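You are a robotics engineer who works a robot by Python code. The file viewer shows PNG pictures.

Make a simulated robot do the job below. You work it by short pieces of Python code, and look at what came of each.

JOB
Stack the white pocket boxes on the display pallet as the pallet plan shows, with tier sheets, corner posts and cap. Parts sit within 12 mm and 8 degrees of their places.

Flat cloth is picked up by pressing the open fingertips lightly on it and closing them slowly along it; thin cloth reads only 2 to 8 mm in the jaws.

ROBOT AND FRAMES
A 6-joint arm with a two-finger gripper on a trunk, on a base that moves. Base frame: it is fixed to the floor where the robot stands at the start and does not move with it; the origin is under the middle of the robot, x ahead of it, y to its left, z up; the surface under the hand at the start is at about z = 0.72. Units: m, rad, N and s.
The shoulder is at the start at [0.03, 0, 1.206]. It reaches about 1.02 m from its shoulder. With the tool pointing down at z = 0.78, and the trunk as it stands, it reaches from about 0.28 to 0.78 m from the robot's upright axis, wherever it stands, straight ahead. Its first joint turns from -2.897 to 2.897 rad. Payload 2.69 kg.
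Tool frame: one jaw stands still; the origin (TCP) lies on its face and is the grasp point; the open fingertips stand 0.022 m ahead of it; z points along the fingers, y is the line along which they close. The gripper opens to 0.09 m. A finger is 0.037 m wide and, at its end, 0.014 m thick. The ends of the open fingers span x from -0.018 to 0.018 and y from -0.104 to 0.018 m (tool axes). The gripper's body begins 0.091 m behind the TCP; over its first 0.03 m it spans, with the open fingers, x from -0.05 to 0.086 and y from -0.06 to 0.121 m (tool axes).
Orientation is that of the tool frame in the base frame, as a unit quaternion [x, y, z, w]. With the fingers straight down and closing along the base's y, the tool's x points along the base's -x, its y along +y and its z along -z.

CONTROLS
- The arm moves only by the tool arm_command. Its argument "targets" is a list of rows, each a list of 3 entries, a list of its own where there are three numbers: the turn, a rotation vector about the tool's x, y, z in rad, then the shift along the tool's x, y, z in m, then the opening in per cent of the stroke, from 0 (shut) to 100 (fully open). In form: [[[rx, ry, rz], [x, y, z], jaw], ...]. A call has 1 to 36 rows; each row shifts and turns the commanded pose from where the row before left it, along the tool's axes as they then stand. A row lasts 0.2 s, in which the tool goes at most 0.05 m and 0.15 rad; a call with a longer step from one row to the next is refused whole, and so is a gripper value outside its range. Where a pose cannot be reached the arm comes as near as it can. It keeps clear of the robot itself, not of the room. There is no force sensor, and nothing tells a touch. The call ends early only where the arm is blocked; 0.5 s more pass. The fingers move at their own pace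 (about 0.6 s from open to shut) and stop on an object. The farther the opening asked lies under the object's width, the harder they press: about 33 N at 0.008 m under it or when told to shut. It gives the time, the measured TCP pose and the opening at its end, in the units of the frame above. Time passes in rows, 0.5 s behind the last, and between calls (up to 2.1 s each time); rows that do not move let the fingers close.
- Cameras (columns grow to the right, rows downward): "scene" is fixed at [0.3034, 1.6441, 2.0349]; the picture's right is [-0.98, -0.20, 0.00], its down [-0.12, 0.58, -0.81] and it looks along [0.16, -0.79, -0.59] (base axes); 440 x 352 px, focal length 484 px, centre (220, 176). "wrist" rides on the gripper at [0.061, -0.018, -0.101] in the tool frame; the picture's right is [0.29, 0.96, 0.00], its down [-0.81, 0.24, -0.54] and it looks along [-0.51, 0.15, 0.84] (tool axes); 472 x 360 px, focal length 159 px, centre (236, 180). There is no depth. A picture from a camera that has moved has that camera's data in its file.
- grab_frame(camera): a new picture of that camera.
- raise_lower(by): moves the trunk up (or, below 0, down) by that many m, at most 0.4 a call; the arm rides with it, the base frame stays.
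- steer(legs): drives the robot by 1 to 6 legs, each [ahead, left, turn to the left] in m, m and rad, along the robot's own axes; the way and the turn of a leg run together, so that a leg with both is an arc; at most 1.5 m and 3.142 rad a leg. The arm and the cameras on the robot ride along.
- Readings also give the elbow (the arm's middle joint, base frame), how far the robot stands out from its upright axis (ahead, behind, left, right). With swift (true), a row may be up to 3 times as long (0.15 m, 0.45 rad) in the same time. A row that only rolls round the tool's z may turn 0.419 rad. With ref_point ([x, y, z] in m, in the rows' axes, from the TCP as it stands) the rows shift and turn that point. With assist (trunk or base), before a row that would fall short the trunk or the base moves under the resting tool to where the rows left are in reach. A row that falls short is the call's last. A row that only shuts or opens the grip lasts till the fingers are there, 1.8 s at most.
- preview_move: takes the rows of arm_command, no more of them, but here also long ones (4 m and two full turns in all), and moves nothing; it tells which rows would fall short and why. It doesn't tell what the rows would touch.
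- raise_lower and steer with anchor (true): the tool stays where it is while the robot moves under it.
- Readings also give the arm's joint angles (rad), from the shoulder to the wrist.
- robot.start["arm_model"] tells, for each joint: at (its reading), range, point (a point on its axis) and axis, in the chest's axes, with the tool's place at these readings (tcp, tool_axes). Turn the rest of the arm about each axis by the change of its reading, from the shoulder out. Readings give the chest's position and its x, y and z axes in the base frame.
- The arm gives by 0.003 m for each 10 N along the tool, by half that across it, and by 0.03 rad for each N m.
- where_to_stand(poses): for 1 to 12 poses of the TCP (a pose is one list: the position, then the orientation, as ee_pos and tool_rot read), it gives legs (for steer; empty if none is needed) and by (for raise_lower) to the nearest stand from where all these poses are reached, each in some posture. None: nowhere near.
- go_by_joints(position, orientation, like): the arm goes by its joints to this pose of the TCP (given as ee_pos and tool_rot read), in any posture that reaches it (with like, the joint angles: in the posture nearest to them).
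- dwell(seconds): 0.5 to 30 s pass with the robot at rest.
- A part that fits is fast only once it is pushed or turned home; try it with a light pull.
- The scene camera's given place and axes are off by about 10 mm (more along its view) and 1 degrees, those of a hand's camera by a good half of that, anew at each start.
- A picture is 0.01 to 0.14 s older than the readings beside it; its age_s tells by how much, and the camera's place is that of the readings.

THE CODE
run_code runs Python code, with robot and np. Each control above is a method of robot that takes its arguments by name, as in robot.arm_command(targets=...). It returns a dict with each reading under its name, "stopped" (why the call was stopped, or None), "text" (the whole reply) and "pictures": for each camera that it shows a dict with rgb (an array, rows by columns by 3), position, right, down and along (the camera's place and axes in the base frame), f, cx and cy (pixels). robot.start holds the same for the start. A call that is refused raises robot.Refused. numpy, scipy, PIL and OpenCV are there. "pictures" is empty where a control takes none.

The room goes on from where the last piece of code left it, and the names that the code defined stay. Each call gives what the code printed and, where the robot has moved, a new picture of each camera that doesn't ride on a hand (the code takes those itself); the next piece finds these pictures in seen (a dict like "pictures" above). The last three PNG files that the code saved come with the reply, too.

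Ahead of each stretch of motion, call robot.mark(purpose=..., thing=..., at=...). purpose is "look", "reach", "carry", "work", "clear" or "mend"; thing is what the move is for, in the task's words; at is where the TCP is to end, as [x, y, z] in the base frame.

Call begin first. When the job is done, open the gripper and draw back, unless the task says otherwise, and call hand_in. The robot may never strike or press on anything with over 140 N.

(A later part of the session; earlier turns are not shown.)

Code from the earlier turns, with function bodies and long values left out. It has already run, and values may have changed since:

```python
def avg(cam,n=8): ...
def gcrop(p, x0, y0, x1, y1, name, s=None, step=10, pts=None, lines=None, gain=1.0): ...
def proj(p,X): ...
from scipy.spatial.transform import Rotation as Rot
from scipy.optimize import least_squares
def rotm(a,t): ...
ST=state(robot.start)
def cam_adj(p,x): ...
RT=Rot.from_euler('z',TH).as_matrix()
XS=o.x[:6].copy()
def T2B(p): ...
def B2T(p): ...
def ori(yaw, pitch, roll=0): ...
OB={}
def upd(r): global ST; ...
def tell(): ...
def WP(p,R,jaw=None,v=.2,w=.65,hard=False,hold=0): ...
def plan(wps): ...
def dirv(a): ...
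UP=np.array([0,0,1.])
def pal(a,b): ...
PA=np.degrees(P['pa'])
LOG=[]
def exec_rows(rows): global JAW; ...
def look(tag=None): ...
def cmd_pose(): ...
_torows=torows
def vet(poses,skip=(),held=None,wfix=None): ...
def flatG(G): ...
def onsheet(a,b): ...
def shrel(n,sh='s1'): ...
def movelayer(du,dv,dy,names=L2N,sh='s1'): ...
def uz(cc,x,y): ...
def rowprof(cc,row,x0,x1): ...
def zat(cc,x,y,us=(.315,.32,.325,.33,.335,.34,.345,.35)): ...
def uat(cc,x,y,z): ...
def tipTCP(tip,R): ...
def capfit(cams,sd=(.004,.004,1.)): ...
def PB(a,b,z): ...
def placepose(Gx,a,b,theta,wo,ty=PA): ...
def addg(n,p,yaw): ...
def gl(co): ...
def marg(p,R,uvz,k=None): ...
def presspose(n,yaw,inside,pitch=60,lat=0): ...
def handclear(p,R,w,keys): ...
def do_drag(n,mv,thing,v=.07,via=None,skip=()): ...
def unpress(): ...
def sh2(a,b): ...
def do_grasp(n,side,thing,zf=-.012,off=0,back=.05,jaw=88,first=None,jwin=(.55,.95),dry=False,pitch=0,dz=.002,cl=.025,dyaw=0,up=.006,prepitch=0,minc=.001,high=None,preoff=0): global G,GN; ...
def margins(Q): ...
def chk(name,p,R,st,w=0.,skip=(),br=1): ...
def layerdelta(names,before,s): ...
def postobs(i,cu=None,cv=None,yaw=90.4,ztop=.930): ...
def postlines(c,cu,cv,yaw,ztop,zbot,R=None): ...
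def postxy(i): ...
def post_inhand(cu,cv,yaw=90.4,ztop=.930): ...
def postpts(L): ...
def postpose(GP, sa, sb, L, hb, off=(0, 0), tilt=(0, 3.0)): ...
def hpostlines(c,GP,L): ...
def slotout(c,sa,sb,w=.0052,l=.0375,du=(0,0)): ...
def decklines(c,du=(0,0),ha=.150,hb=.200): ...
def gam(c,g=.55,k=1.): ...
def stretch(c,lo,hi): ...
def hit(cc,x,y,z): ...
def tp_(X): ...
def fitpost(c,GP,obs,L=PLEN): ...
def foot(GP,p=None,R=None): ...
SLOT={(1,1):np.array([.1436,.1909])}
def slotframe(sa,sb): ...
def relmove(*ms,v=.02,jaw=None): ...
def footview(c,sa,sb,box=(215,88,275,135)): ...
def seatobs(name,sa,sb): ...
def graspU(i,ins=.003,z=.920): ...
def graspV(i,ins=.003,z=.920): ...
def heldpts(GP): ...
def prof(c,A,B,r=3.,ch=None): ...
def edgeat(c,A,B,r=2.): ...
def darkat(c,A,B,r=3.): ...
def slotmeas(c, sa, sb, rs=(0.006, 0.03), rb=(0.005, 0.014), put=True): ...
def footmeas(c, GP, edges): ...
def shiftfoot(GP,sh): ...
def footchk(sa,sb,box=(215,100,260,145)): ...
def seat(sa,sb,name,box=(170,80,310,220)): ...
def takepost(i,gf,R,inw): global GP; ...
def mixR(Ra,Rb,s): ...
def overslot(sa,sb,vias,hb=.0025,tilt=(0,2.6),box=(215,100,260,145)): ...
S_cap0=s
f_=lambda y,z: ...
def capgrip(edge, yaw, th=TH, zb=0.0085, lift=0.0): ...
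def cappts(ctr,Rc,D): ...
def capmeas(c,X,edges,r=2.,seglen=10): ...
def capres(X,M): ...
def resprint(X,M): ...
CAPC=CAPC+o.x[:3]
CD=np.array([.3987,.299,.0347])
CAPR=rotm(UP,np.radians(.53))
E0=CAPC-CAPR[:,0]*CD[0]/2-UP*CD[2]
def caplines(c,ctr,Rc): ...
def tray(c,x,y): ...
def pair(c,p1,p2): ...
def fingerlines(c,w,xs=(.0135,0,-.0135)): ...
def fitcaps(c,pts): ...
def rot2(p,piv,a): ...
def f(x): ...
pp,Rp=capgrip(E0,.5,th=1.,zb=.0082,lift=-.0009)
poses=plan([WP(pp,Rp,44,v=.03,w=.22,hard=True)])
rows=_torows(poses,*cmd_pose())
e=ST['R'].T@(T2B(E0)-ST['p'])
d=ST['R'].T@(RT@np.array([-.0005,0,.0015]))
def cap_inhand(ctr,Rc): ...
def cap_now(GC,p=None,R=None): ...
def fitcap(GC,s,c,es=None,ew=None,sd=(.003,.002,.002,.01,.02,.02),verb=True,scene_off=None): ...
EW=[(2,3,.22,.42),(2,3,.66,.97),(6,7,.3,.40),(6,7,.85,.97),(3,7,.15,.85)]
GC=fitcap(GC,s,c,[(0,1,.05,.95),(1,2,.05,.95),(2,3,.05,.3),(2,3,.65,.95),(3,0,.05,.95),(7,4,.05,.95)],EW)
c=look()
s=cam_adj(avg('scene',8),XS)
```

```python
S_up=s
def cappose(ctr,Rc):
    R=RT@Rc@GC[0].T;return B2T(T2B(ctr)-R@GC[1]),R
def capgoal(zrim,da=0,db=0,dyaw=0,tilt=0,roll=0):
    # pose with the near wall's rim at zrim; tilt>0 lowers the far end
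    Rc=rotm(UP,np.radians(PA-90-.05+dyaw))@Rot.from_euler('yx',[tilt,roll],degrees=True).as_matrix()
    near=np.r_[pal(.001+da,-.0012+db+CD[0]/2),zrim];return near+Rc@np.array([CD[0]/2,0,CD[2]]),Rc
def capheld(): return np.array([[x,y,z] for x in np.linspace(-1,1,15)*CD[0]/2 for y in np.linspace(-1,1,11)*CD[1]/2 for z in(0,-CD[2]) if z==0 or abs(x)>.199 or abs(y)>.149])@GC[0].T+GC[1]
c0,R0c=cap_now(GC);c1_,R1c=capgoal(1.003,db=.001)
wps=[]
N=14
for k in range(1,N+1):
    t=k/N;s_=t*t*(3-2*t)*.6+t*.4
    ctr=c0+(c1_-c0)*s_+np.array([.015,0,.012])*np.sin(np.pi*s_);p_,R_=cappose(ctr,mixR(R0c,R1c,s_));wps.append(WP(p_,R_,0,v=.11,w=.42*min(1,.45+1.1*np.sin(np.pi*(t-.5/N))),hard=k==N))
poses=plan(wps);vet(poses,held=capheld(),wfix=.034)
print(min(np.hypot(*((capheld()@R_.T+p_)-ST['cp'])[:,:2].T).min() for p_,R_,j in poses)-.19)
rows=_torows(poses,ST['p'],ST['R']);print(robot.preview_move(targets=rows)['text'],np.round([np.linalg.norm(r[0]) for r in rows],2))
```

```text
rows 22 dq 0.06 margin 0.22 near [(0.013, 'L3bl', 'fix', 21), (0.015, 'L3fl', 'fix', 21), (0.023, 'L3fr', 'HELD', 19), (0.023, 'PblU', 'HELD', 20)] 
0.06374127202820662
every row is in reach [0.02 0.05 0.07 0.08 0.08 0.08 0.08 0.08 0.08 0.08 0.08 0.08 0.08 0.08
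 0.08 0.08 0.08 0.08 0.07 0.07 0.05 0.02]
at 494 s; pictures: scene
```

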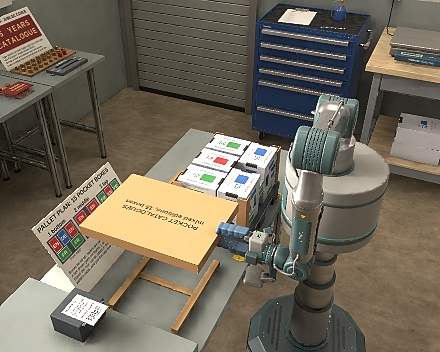

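```python
exec_rows(rows)
def allposts(c,top=False): return sum([postlines(c,*slotframe(sa,sb)[0][:2],slotframe(sa,sb)[1],.9806,.8056)[:6 if top else None] for sa in(1,-1) for sb in(1,-1)],[])
def capreport(GC):
    ctr,Rc=cap_now(GC);D=CD-[.006,.006,0];X=cappts(ctr,Rc,D)[4:]
    for x,(sa,sb) in zip(X,[(1,-1),(-1,-1),(-1,1),(1,1)]):
        ab=tp_(x);po=SLOT[(sa,sb)]+np.array([sa,sb])*.0015;print((sa,sb),'gap a,b mm',np.round((ab-po)*[sa,sb]*1000,1),'rim over post top %.1f'%((x[2]-.9806)*1000))
capreport(GC)
c=look();c['rgb']=avg('wrist',5)['rgb'];s=cam_adj(avg('scene',8),XS);gcrop(s,155,105,300,250,'s.png',lines=caplines(s,*cap_now(GC))+allposts(s,True))
gcrop(s,155,105,300,250,'a.png')
gcrop(c,130,0,400,330,'b.png',4,step=10,lines=caplines(c,*cap_now(GC))+allposts(c),gain=1.1)
```

```text
t 498.5 T [0.4923 0.4553 1.0058] yaw -89.3 pitch 0.9 roll -179.7 w 0.034 q [-0.6   1.3   0.    1.53 -0.76  1.78  1.37] base [0.0901 0.2735] -0.0 cz 1.2878
(1, -1) gap a,b mm [5.9 0.4] rim over post top 24.6
(-1, -1) gap a,b mm [0.1 1.7] rim over post top 23.3
(-1, 1) gap a,b mm [2.2 4.3] rim over post top 23.7
(1, 1) gap a,b mm [3.4 5.3] rim over post top 25.1
at 498 s; pictures: scene, s.png, a.png, b.png
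```

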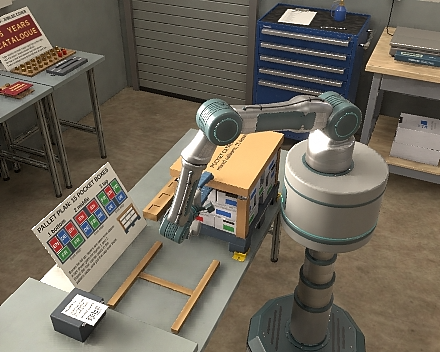

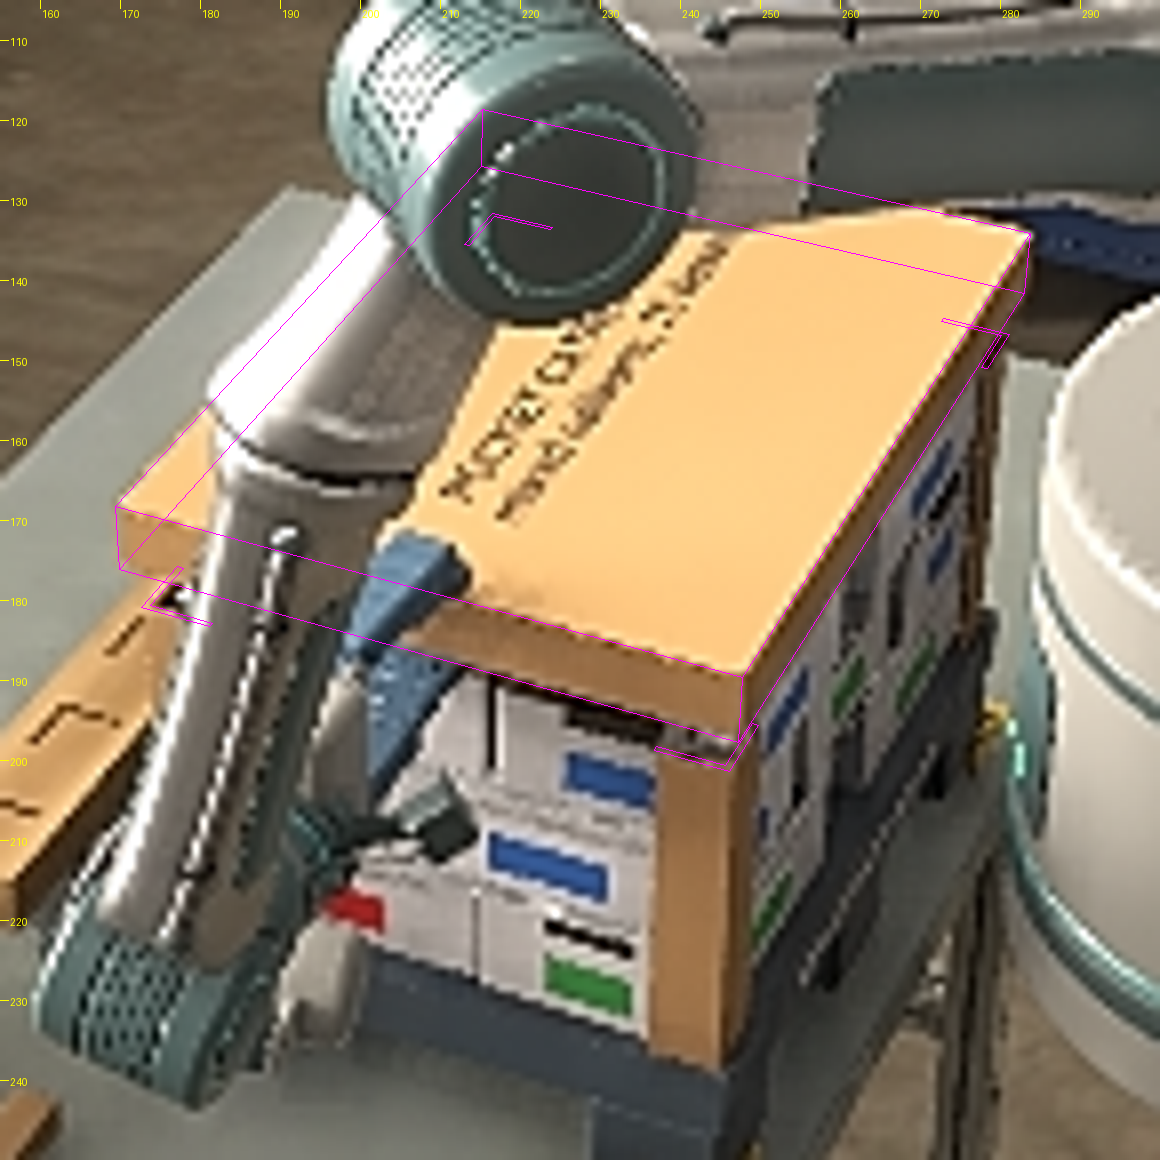

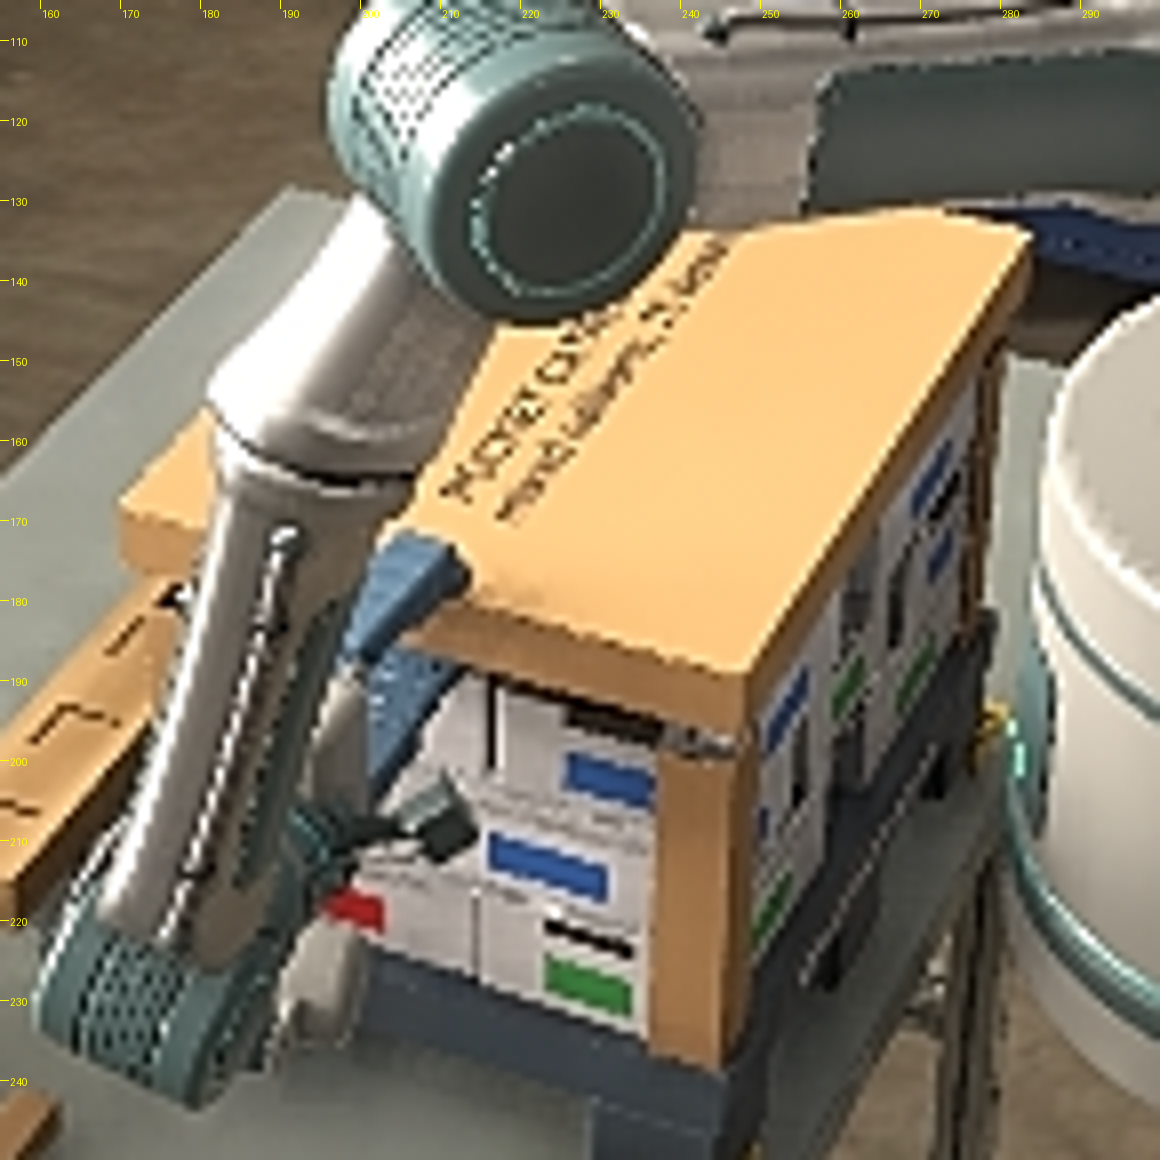

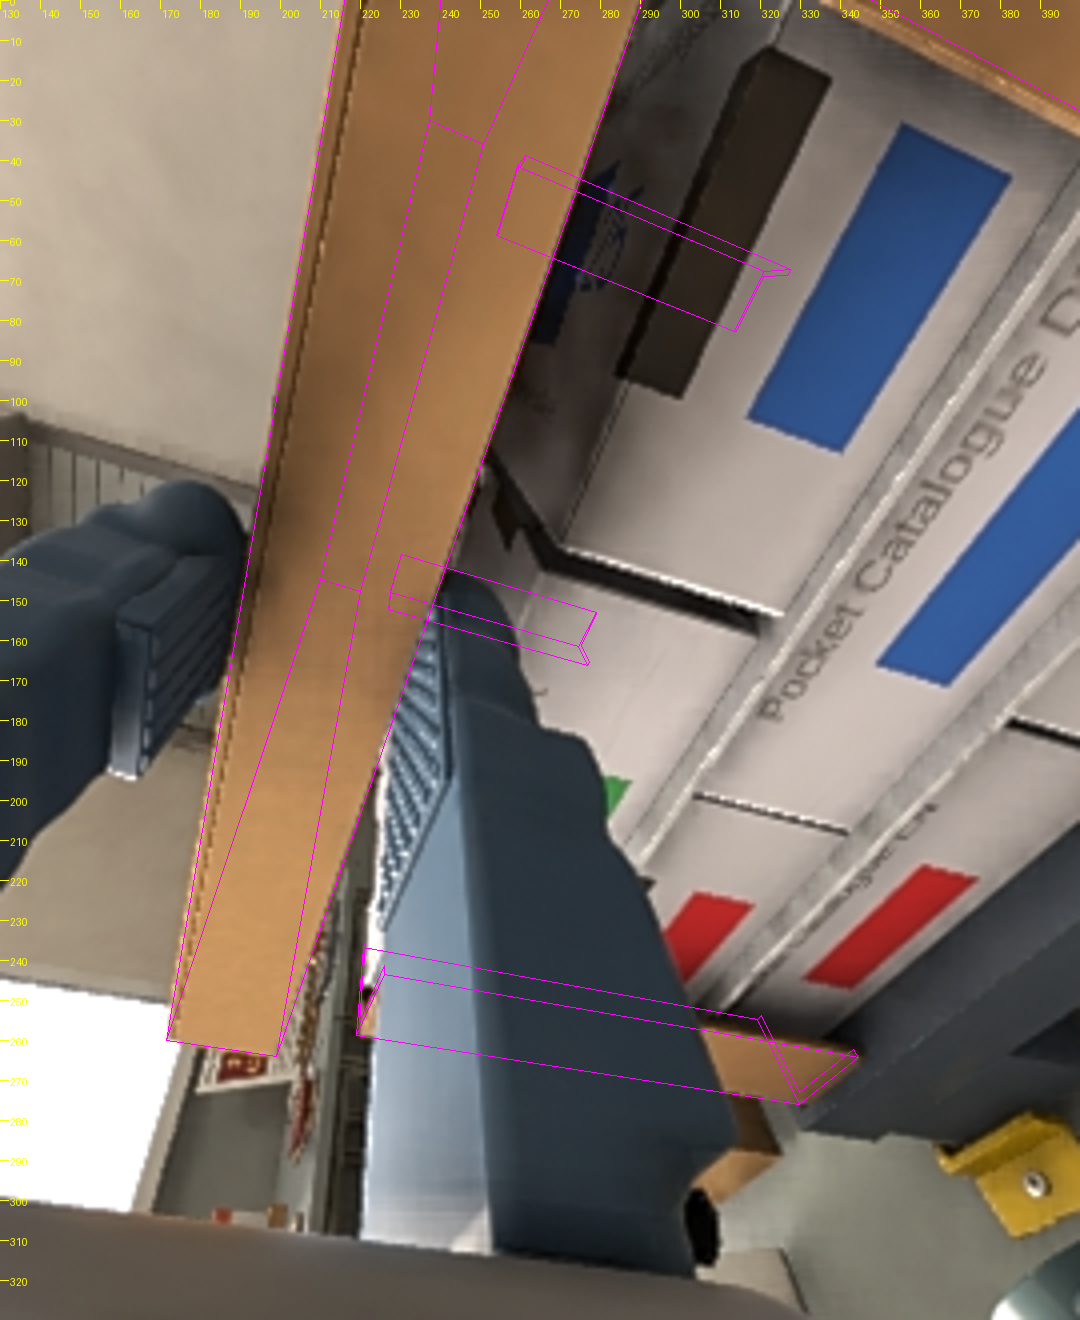

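```python
def postedge(c,sa,sb,loc,z0,z1,r=1.6):
    o,yaw=slotframe(sa,sb);p=o+dirv(yaw)*loc[0]+dirv(yaw+90)*loc[1];pr=lambda z,d=np.zeros(3):proj(c,T2B(np.r_[p[:2],z]+d)[None])[0]
    out=[]
    for a,b in zip(np.linspace(z0,z1,4),np.linspace(z0,z1,4)[1:]):
        d,n=edgeat(c,pr(a),pr(b),r);ka=(pr(a,dirv(PA)*.001)-pr(a))@n;kb=(pr(a,dirv(PA+90)*.001)-pr(a))@n;out.append(d/ka)
    print((sa,sb),loc,'as da mm',np.round(out,1),'(1 mm b looks like %.2f a)'%(kb/ka))
s=cam_adj(avg('scene',12),XS)
for ss in(s,S_up):
    postedge(ss,-1,1,(0,.035),.86,.975);postedge(ss,-1,1,(.035,0),.86,.975);postedge(ss,-1,1,(0,0),.86,.975)
    postedge(ss,-1,-1,(0,0),.90,.965)
postedge(S_cap0,1,1,(0,0),.84,.975);postedge(S_cap0,1,1,(.035,0),.84,.975);postedge(S_cap0,-1,1,(0,.035),.84,.975)
postedge(c,1,1,(0,0),.81,.85);postedge(c,1,1,(.035,0),.81,.88);postedge(c,-1,1,(0,.035),.90,.96,r=3)
X=cappts(*cap_now(GC),CD)
ES=[(1,2,.03,.97),(5,6,.2,.9),(2,3,.03,.4),(6,7,.15,.4),(0,1,.82,.98),(3,0,.02,.18),(3,7,.1,.9),(1,5,.1,.9),(2,3,.9,.99)]
resprint(X,capmeas(s,X,ES,r=1.6));resprint(X,capmeas(c,X,EW,r=1.6))
gcrop(s,255,120,300,190,'s.png',16,lines=caplines(s,*cap_now(GC))+allposts(s))
gcrop(S_up,255,120,300,190,'a.png',16,lines=allposts(s))
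gcrop(c,180,225,250,285,'b.png',14,step=10,lines=caplines(c,*cap_now(GC))+allposts(c),gain=1.1)
```

```text
(-1, 1) (0, 0.035) as da mm [-0.6 -2.5 -1.1] (1 mm b looks like 0.39 a)
(-1, 1) (0.035, 0) as da mm [-1.8 -5.8 -1.7] (1 mm b looks like 0.35 a)
(-1, 1) (0, 0) as da mm [-2.3 -1.9 -0.9] (1 mm b looks like 0.36 a)
(-1, -1) (0, 0) as da mm [0.2 0.8 0.4] (1 mm b looks like 0.27 a)
(-1, 1) (0, 0.035) as da mm [-0.6  1.2 -1.5] (1 mm b looks like 0.39 a)
(-1, 1) (0.035, 0) as da mm [-1.3 -5.9 -1.7] (1 mm b looks like 0.35 a)
(-1, 1) (0, 0) as da mm [-2.3 -1.9 -0.9] (1 mm b looks like 0.36 a)
(-1, -1) (0, 0) as da mm [0.2 0.8 0.8] (1 mm b looks like 0.27 a)
(1, 1) (0, 0) as da mm [-0.5 -1.1 -4.3] (1 mm b looks like 0.59 a)
(1, 1) (0.035, 0) as da mm [-2.4 -1.8 -1.9] (1 mm b looks like 0.56 a)
(-1, 1) (0, 0.035) as da mm [-0.8 -2.7 -1.8] (1 mm b looks like 0.39 a)
(1, 1) (0, 0) as da mm [-0.8 -0.7 -1.3] (1 mm b looks like 1.70 a)
(1, 1) (0.035, 0) as da mm [-1.7 -1.9 -1.7] (1 mm b looks like 1.40 a)
(-1, 1) (0, 0.035) as da mm [0.7 0.7 0.7] (1 mm b looks like -0.42 a)
(1, 2) [-0.1 -0.2 -0.1 -0.1 -0.1 -0.1]
(5, 6) [-1.5 -1.5 -1.3 -0.5]
(2, 3) [0.1 0.1 0.2 0.2]
(6, 7) [ 0.2 -1.4]
(0, 1) [-0.4]
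(3, 0) [-0.1]
(3, 7) [-0.4]
(1, 5) [0.4]
(2, 3) [-0.1 -0.1 -0.  -0.1 -0.   0.  -0.   0.1  0.4  0.2  0.1  0.4  0.8  0.8
  0.8  0.8 -0.5]
(6, 7) [ 0.1  0.1  0.3  0.1 -1.4]
(3, 7) [0.5]
at 498 s; pictures: s.png, a.png, b.png
```

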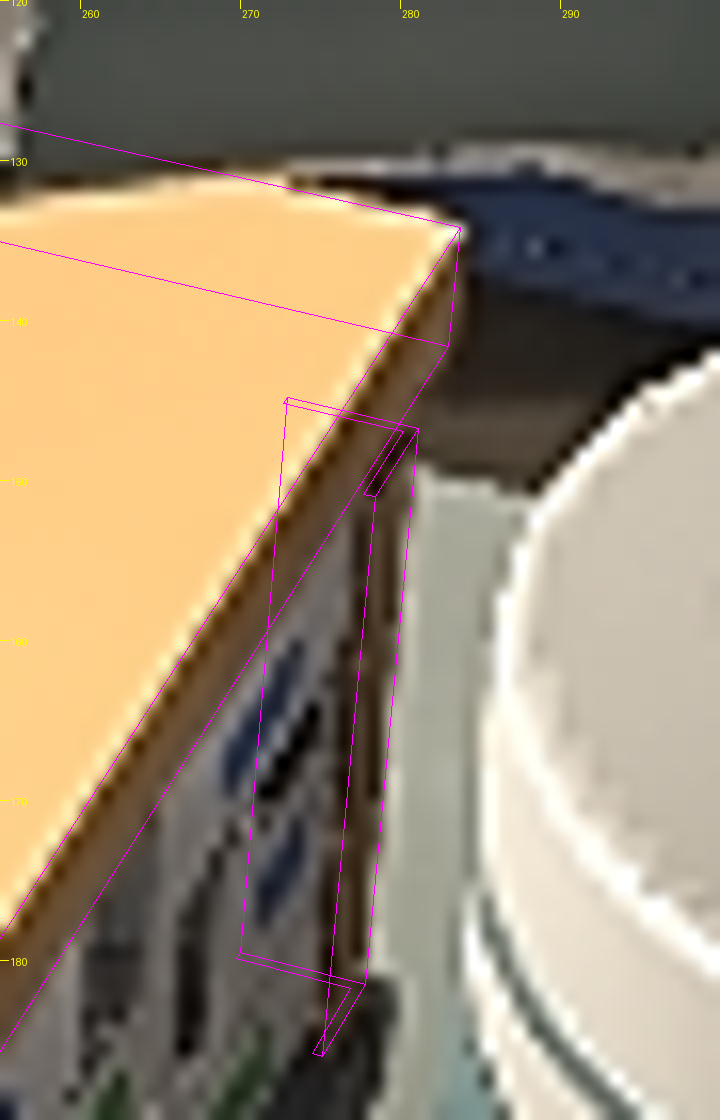

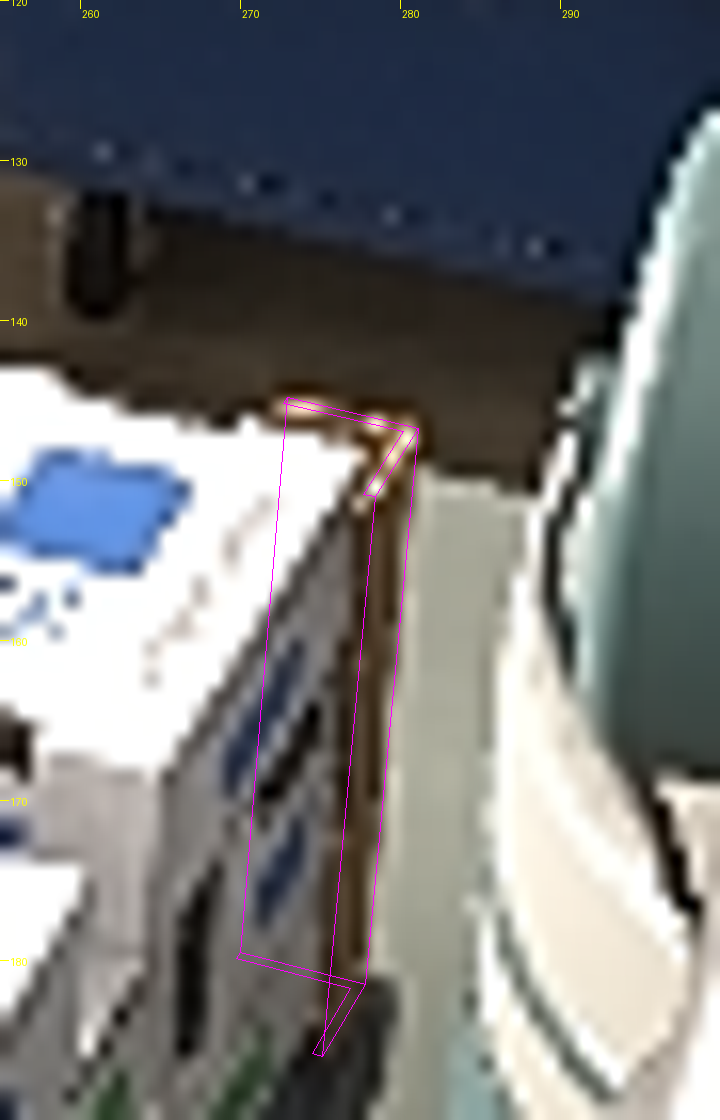

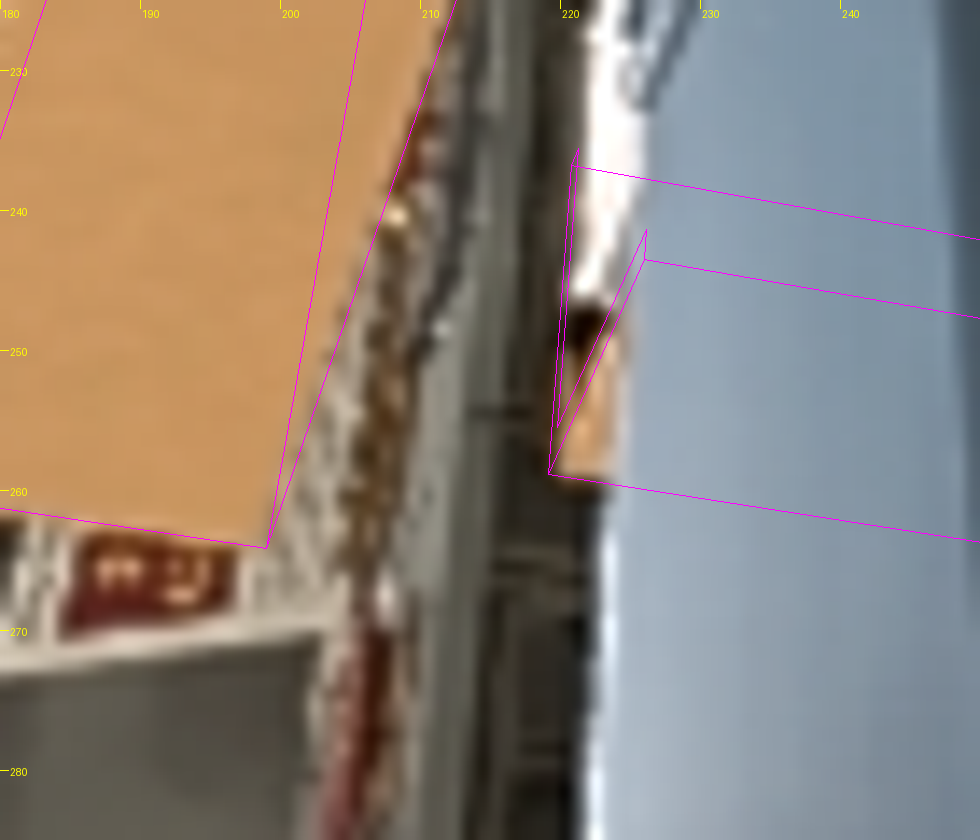

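```python
def capto(zrim,v=.03,frm=None,**kw):
    p_,R_=cappose(*capgoal(zrim,**kw));frm=frm or (ST['p'],ST['R'])
    exec_rows(_torows(plan([WP(p_,R_,0,v=v,w=.1,hard=True)]),*frm));c=look();capreport(GC);return c
c=capto(.9855,da=-.0004,db=-.0003)
c['rgb']=avg('wrist',5)['rgb'];s=cam_adj(avg('scene',10),XS);X=cappts(*cap_now(GC),CD);resprint(X,capmeas(s,X,ES,r=1.6))
gcrop(s,225,120,300,220,'s.png',12,lines=caplines(s,*cap_now(GC))+allposts(s,True))
gcrop(c,180,130,290,285,'b.png',7,step=10,lines=caplines(c,*cap_now(GC))+allposts(c),gain=1.1)
```

```text
t 500.0 T [0.4923 0.4532 0.9867] yaw -89.9 pitch 0.4 roll -180.0 w 0.034 q [-0.6   1.35  0.    1.49 -0.76  1.78  1.37] base [0.0901 0.2735] -0.0 cz 1.2878
(1, -1) gap a,b mm [0.8 3.8] rim over post top 7.8
(-1, -1) gap a,b mm [5.2 2.1] rim over post top 7.8
(-1, 1) gap a,b mm [3.3 3.9] rim over post top 5.0
(1, 1) gap a,b mm [2.3 1.8] rim over post top 5.1
(1, 2) [-0.  -0.1 -0.  -0.1 -0.1 -0. ]
(5, 6) [-1.  -1.4  0.2 -1.5]
(2, 3) [0.2 0.2 0.2 0. ]
(6, 7) [0.6 0.3]
(0, 1) [-0.4]
(3, 0) [-0.2]
(3, 7) [-0.5]
(1, 5) [0.1]
at 500 s; pictures: scene, s.png, b.png
```

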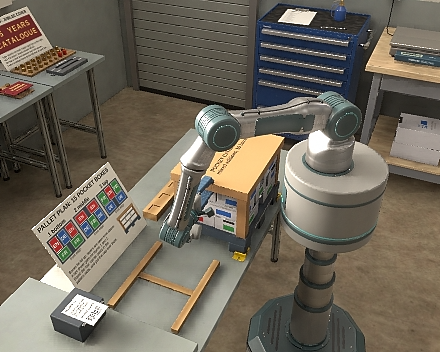

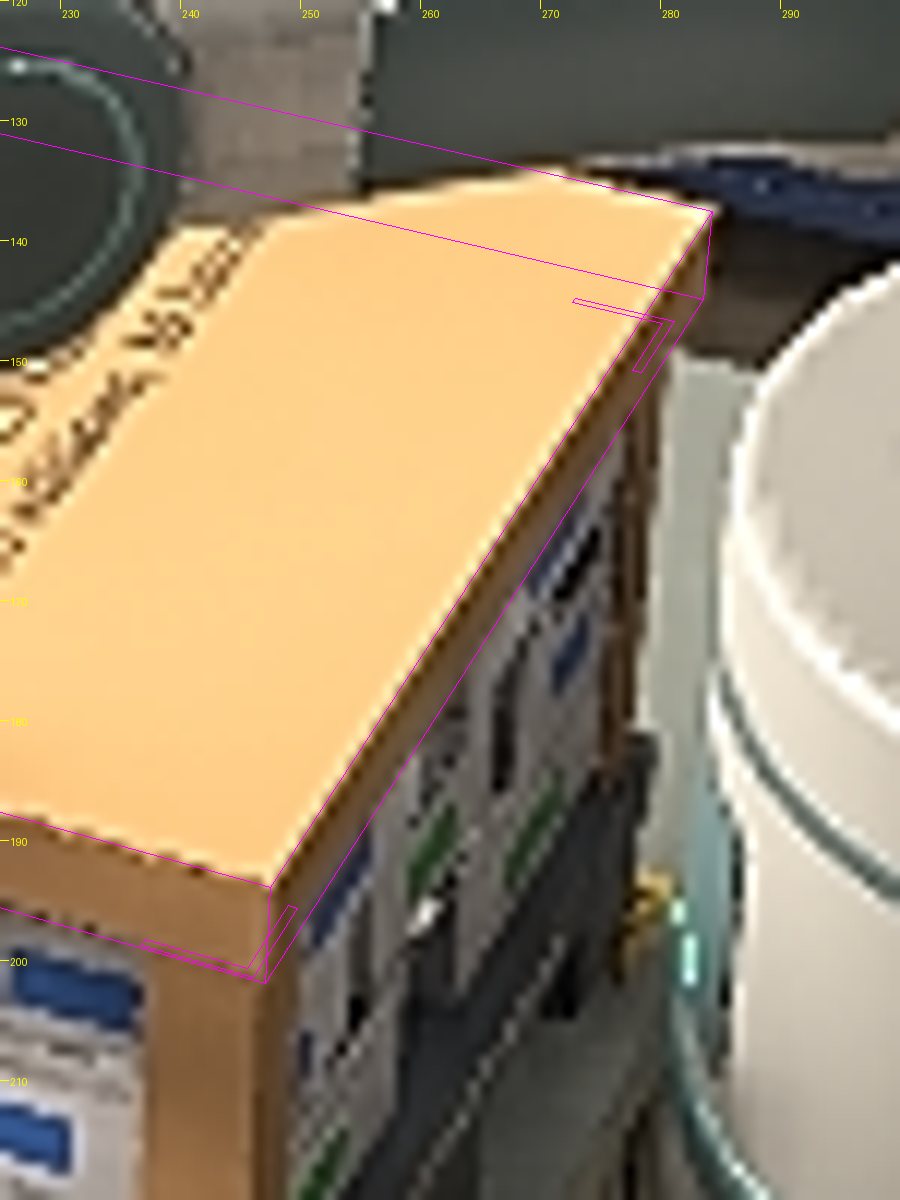

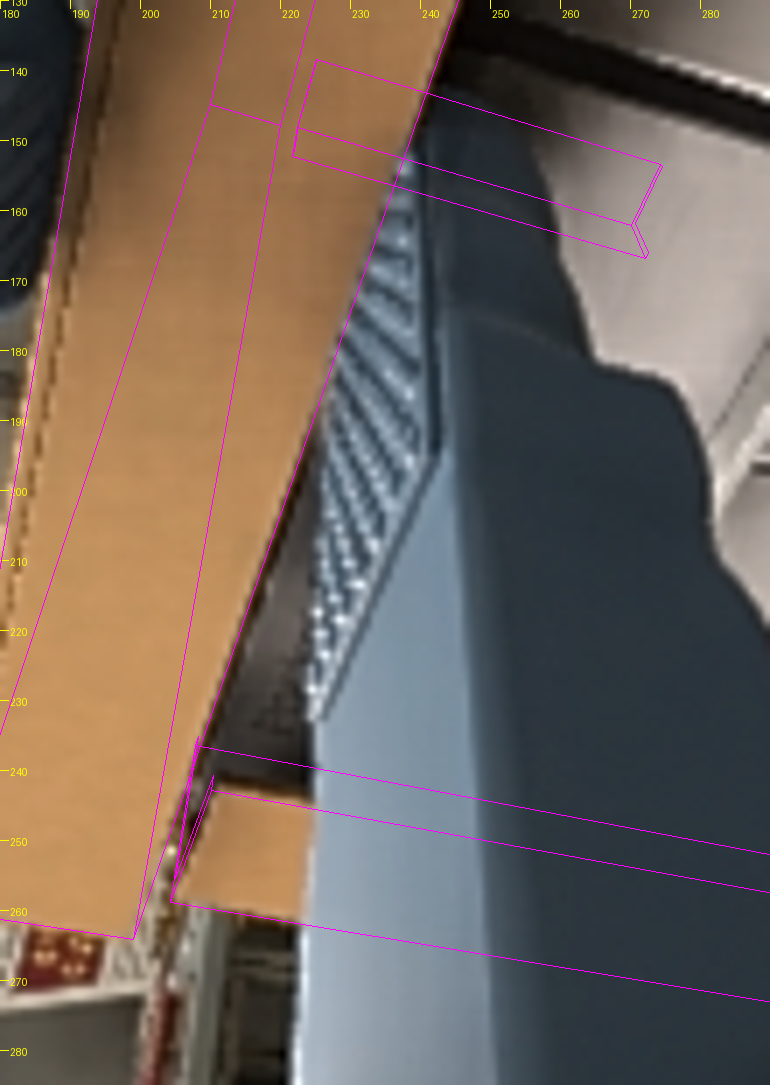

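```python
c=capto(.9832,da=-.0002,db=-.0003,dyaw=-.03,v=.012)
s=cam_adj(avg('scene',10),XS);X=cappts(*cap_now(GC),CD);resprint(X,capmeas(s,X,ES[:1]+ES[2:3]+ES[4:6],r=1.6))
c['rgb']=avg('wrist',5)['rgb'];postedge(c,1,1,(0,0),.962,.978);postedge(c,1,1,(.035,0),.965,.978);postedge(c,-1,1,(0,.035),.90,.95,r=3)
```

```text
t 500.7 T [0.4904 0.4532 0.9839] yaw -89.3 pitch 1.1 roll -179.9 w 0.034 q [-0.6   1.35  0.    1.5  -0.76  1.76  1.37] base [0.0901 0.2735] -0.0 cz 1.2878
(1, -1) gap a,b mm [4.2 3.3] rim over post top 1.6
(-1, -1) gap a,b mm [1.8 4.5] rim over post top 1.4
(-1, 1) gap a,b mm [3.8 1.5] rim over post top 2.8
(1, 1) gap a,b mm [1.8 2.4] rim over post top 3.1
(1, 2) [0.1 0.2 0.1 0.2 0.1 0.2]
(2, 3) [0.1 0.1 0.1]
(0, 1) [-0.4]
(3, 0) [-0.3]
(1, 1) (0, 0) as da mm [-1.3 -1.8 -1.4] (1 mm b looks like 1.74 a)
(1, 1) (0.035, 0) as da mm [-2.4 -2.3 -2.5] (1 mm b looks like 1.44 a)
(-1, 1) (0, 0.035) as da mm [-0.1 -0.2 -0.2] (1 mm b looks like -0.42 a)
at 501 s; pictures: scene
```

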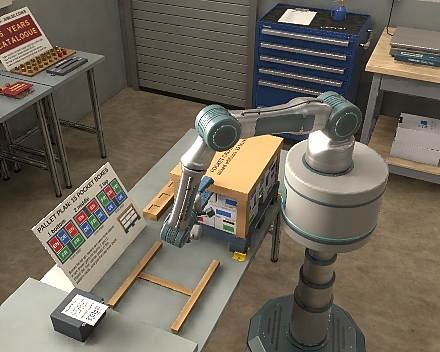

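```python
c=relmove([-.0003,0,-.010],v=.015,jaw=0);capreport(GC)
s=cam_adj(avg('scene',10),XS);X=cappts(*cap_now(GC),CD);resprint(X,capmeas(s,X,ES[:1]+ES[2:3]+ES[4:6],r=2.2))
c['rgb']=avg('wrist',5)['rgb'];resprint(X,capmeas(c,X,EW,r=1.6));postedge(c,1,1,(0,0),.955,.968);postedge(c,1,1,(.035,0),.957,.968);postedge(c,-1,1,(0,.035),.90,.945,r=3)
gcrop(s,160,120,300,230,'s.png',8,lines=caplines(s,*cap_now(GC)))
gcrop(c,160,100,300,285,'b.png',6,step=10,lines=caplines(c,*cap_now(GC)),gain=1.1)
```

```text
t 502.0 T [0.4903 0.4529 0.9742] yaw -89.3 pitch 1.1 roll -179.9 w 0.034 q [-0.6   1.37  0.    1.48 -0.76  1.76  1.38] base [0.0901 0.2735] -0.0 cz 1.2878
moved mm [ -0.2  -0.2 -10.3] asked [ -0.3   0.  -10. ]
(1, -1) gap a,b mm [4.  3.5] rim over post top -8.7
(-1, -1) gap a,b mm [2.  4.7] rim over post top -8.5
(-1, 1) gap a,b mm [4.  1.3] rim over post top -7.2
(1, 1) gap a,b mm [1.6 2.2] rim over post top -7.4
(1, 2) [-0.   0.   0.   0.   0.1  0.1]
(2, 3) [0.1 0.1 0.1]
(0, 1) [-0.3]
(3, 0) [-0.3]
(2, 3) [-0.2 -0.1 -0.1 -0.1 -0.1 -0.1  0.  -0.   0.2  0.2  0.2  0.4  0.8  0.8
  0.8  0.8 -0.5]
(6, 7) [0.1 0.1 0.1 0.  0.2]
(3, 7) [0.6]
(1, 1) (0, 0) as da mm [-1.8 -2.  -3. ] (1 mm b looks like 1.75 a)
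(1, 1) (0.035, 0) as da mm [-2.4 -2.3 -2.5] (1 mm b looks like 1.45 a)
(-1, 1) (0, 0.035) as da mm [0.4 0.4 0.4] (1 mm b looks like -0.42 a)
at 502 s; pictures: scene, s.png, b.png
```

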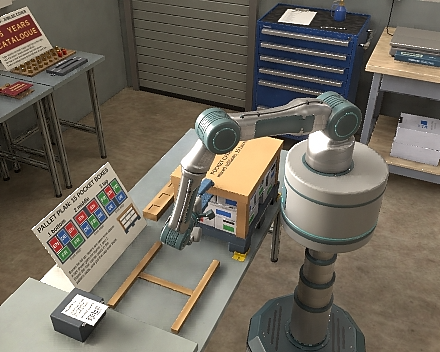

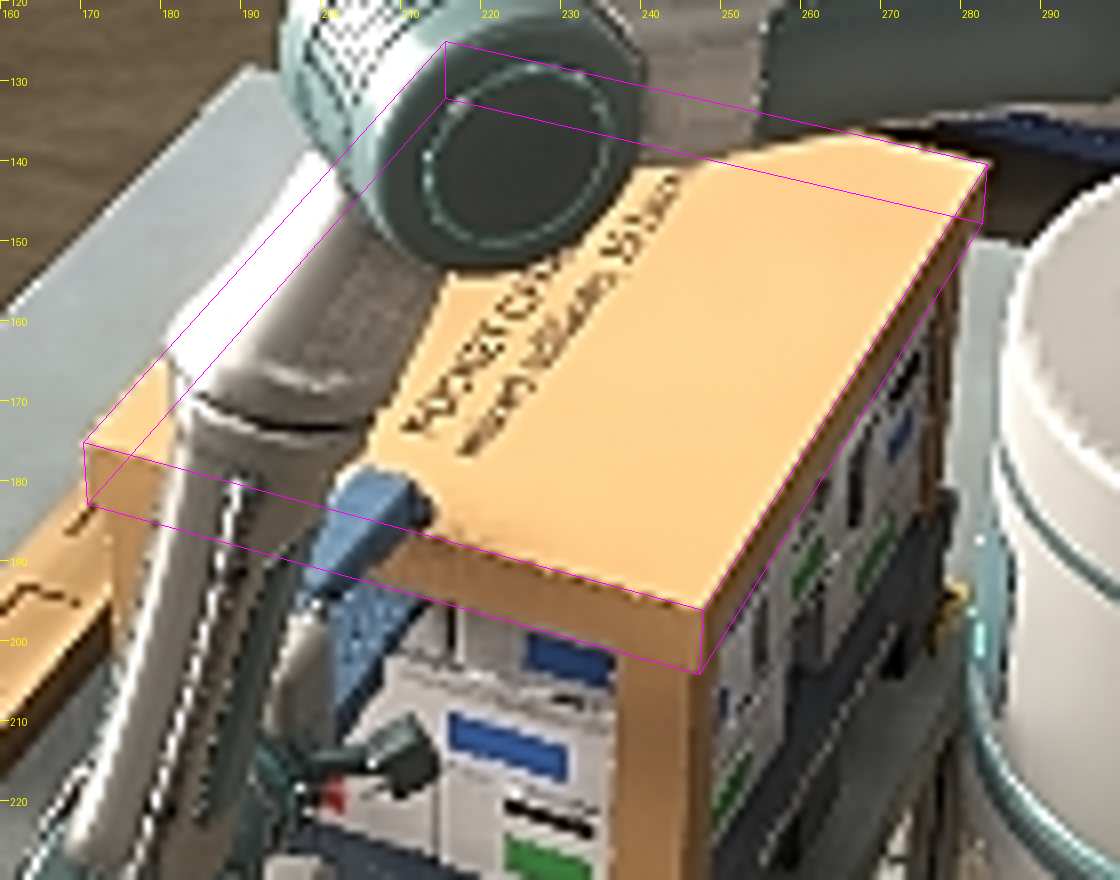

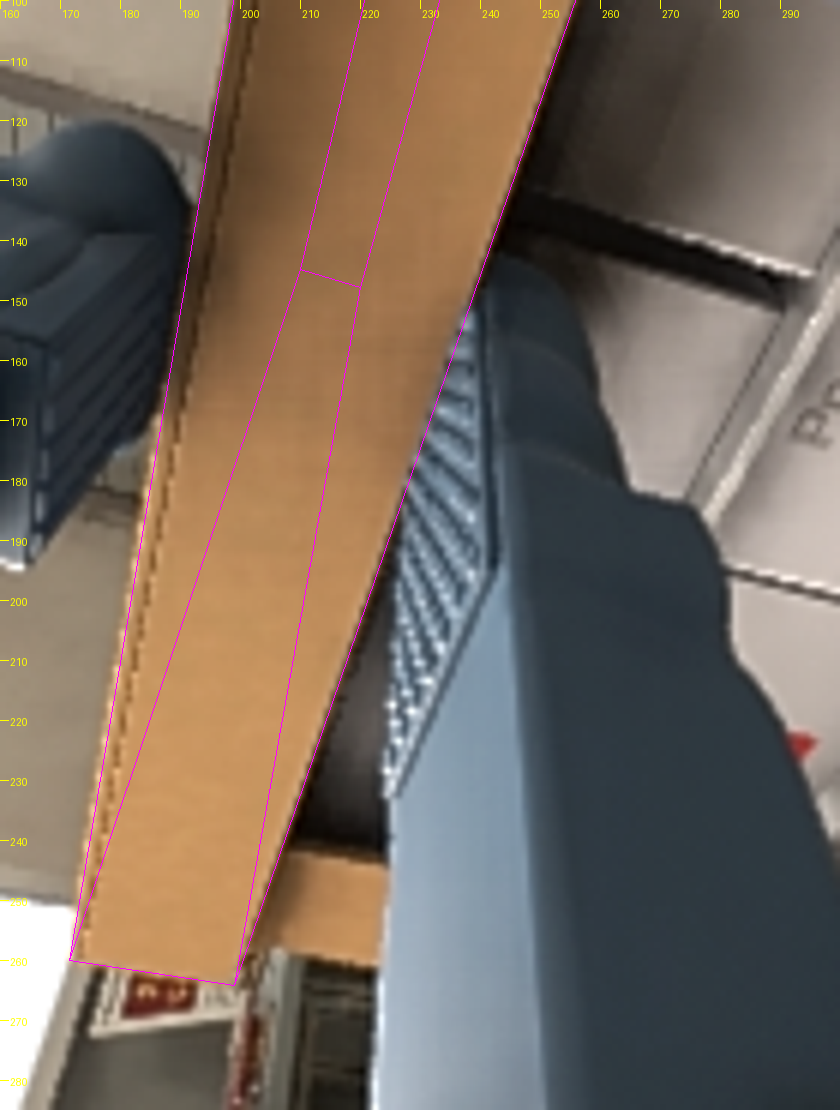

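```python
c=relmove([0,.0003,-.0225],v=.03,jaw=0);capreport(GC)
s=cam_adj(avg('scene',10),XS);X=cappts(*cap_now(GC),CD);resprint(X,capmeas(s,X,ES[:1]+ES[2:3]+ES[4:6],r=2.2))
c['rgb']=avg('wrist',5)['rgb'];resprint(X,capmeas(c,X,EW,r=1.6))
gcrop(s,160,120,300,250,'s.png',8,lines=caplines(s,*cap_now(GC)))
gcrop(c,150,0,400,290,'b.png',4,step=10,lines=caplines(c,*cap_now(GC)),gain=1.1)
```

```text
t 503.3 T [0.4909 0.4539 0.9524] yaw -89.3 pitch 1.1 roll -179.9 w 0.034 q [-0.6   1.43  0.    1.43 -0.76  1.76  1.38] base [0.0901 0.2735] -0.0 cz 1.2878
moved mm [  0.2   1.1 -22.1] asked [  0.    0.3 -22.5]
(1, -1) gap a,b mm [4.1 2.4] rim over post top -31.0
(-1, -1) gap a,b mm [1.9 3.5] rim over post top -30.9
(-1, 1) gap a,b mm [3.8 2.5] rim over post top -29.4
(1, 1) gap a,b mm [1.8 3.3] rim over post top -29.5
(1, 2) [0.1 0.1 0.1 0.1 0.1 0.1]
(2, 3) [0.3 0.3 0.4]
(0, 1) [-0.6]
(3, 0) [-0.5]
(2, 3) [-0.  -0.1 -0.1 -0.1  0.   0.  -0.  -0.   0.2  0.2  0.2  0.5  0.8  0.8
  0.8  0.8 -0.8]
(6, 7) [0.1 0.1 0.1 0.  0.3]
(3, 7) [0.5]
at 503 s; pictures: scene, s.png, b.png
```

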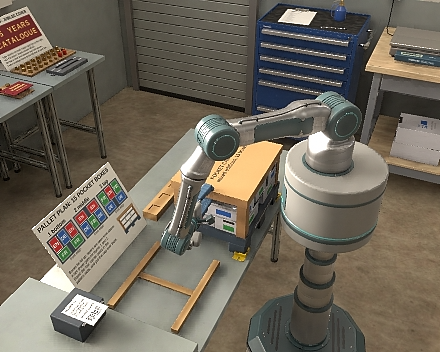

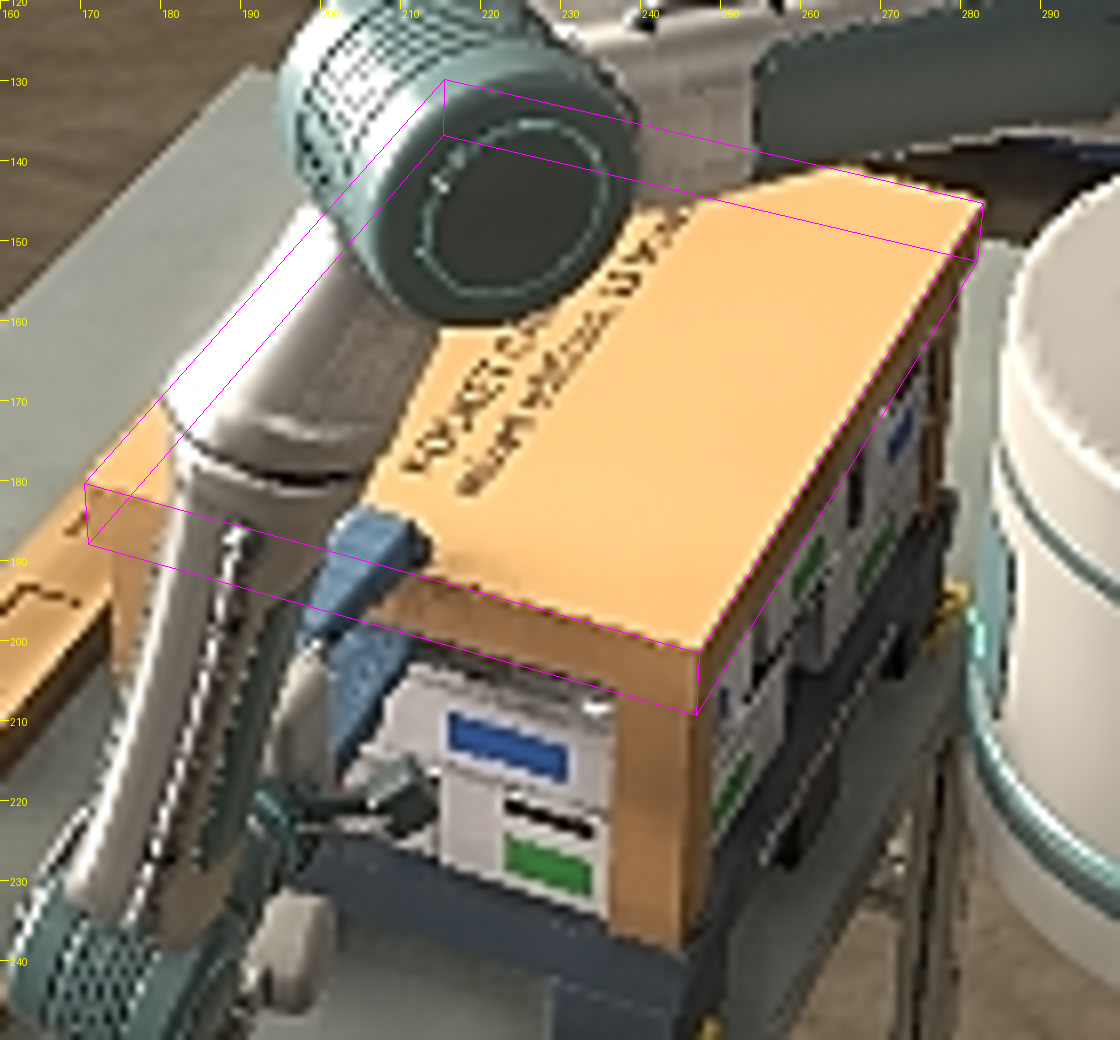

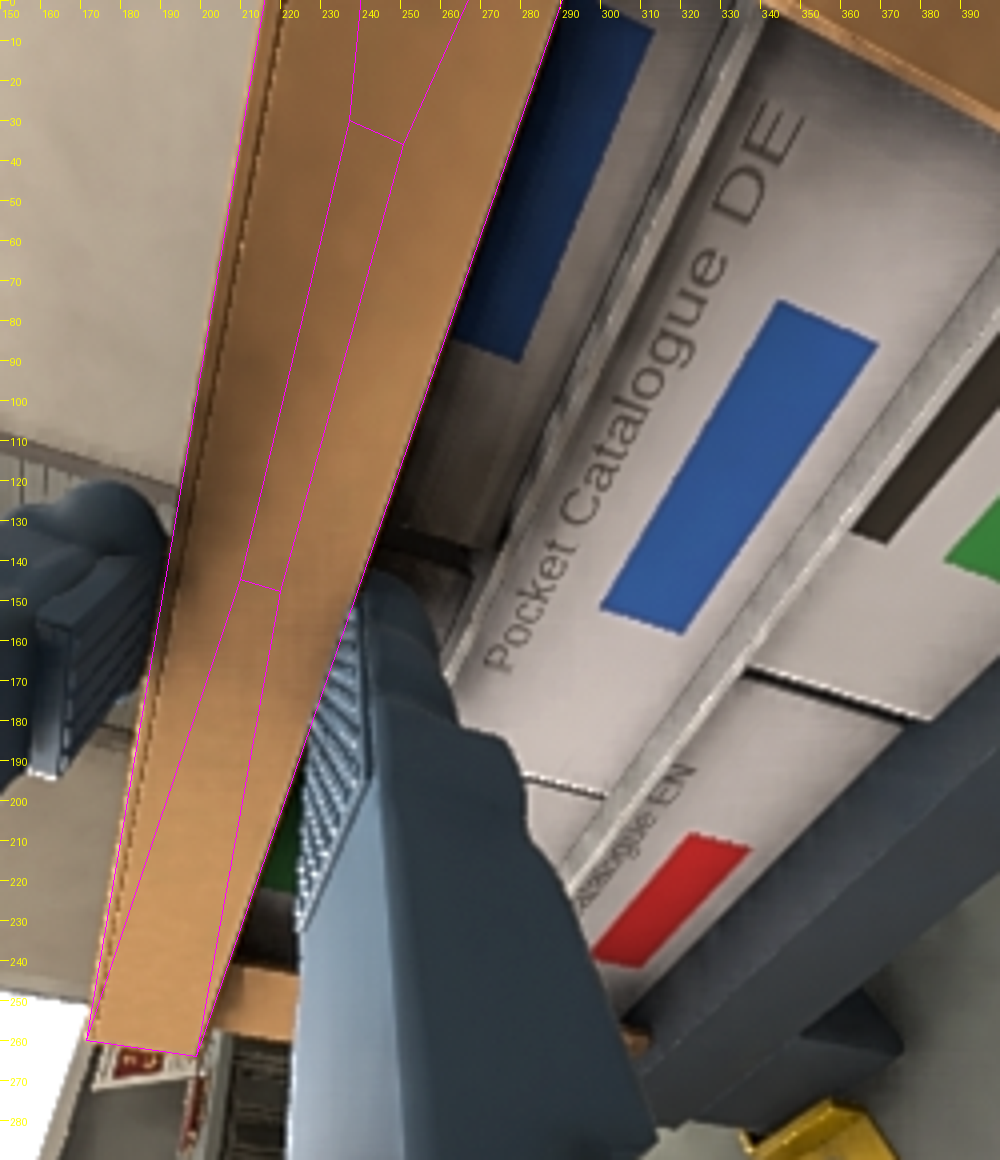

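```python
CAPF=cap_now(GC);OB['cap']=(CAPF[0]-UP*CD[2]/2,np.array([CD[0]/2,CD[1]/2,CD[2]/2]),PA-90)
h=B2T(ST['p']);R=ST['R'];e=h+[-.05,.13,.075];Re=ori(-72,14,180)
robot.mark(purpose='clear',thing='cap',at=T2B(e).tolist())
wps=[WP(h+[0,.0005,-.003],R,55,v=.02,hard=True),WP(h+[0,.035,-.003],R,65,v=.07),WP(h+[-.008,.075,.012],mixR(R,Re,.25),90,v=.14),WP(e,Re,100,v=.16,hard=True)]
poses=plan(wps);ok,cc=vet(poses,skip=('cap',));vet(poses[5:]);rows=[[[0,0,0],[0,0,0],52.]]+_torows(poses,ST['p'],ST['R'])
for r in rows: r[2]=max(r[2],52.)
tx=robot.preview_move(targets=rows)['text'];print(tx);assert ok and tx.startswith('every')
exec_rows(rows)
c=look();c['rgb']=avg('wrist',5)['rgb'];s=cam_adj(avg('scene',10),XS)
gcrop(s,150,110,300,270,'s.png',7,lines=caplines(s,*CAPF))
gcrop(c,130,0,400,300,'b.png',4,step=10,lines=caplines(c,*CAPF)+allposts(c),gain=1.1);gcrop(c,130,0,400,300,'a.png',4,step=10,gain=1.1)
```

```text
rows 9 dq 0.09 margin 0.19 near [(0.004, 'L3bl', 'fix', 0), (0.008, 'L3fl', 'fix', 0), (0.01, 's2', 'fix', 0), (0.015, 'L2fl', 'fix', 0)] 
rows 4 dq 0.14 margin 0.23 near [(0.068, 'cap', 'fix', 0), (0.085, 'L3fl', 'fix', 0), (0.086, 'L3bl', 'fix', 0), (0.092, 's2', 'fix', 0)] 
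every row is in reach
t 506.1 T [0.4413 0.5834 1.0269] yaw -72.1 pitch 14.1 roll 179.9 w 0.0899 q [-0.89  1.16  0.    1.56 -0.73  1.64  1.29] base [0.0901 0.2735] -0.0 cz 1.2879
at 506 s; pictures: scene, s.png, b.png, a.png
```

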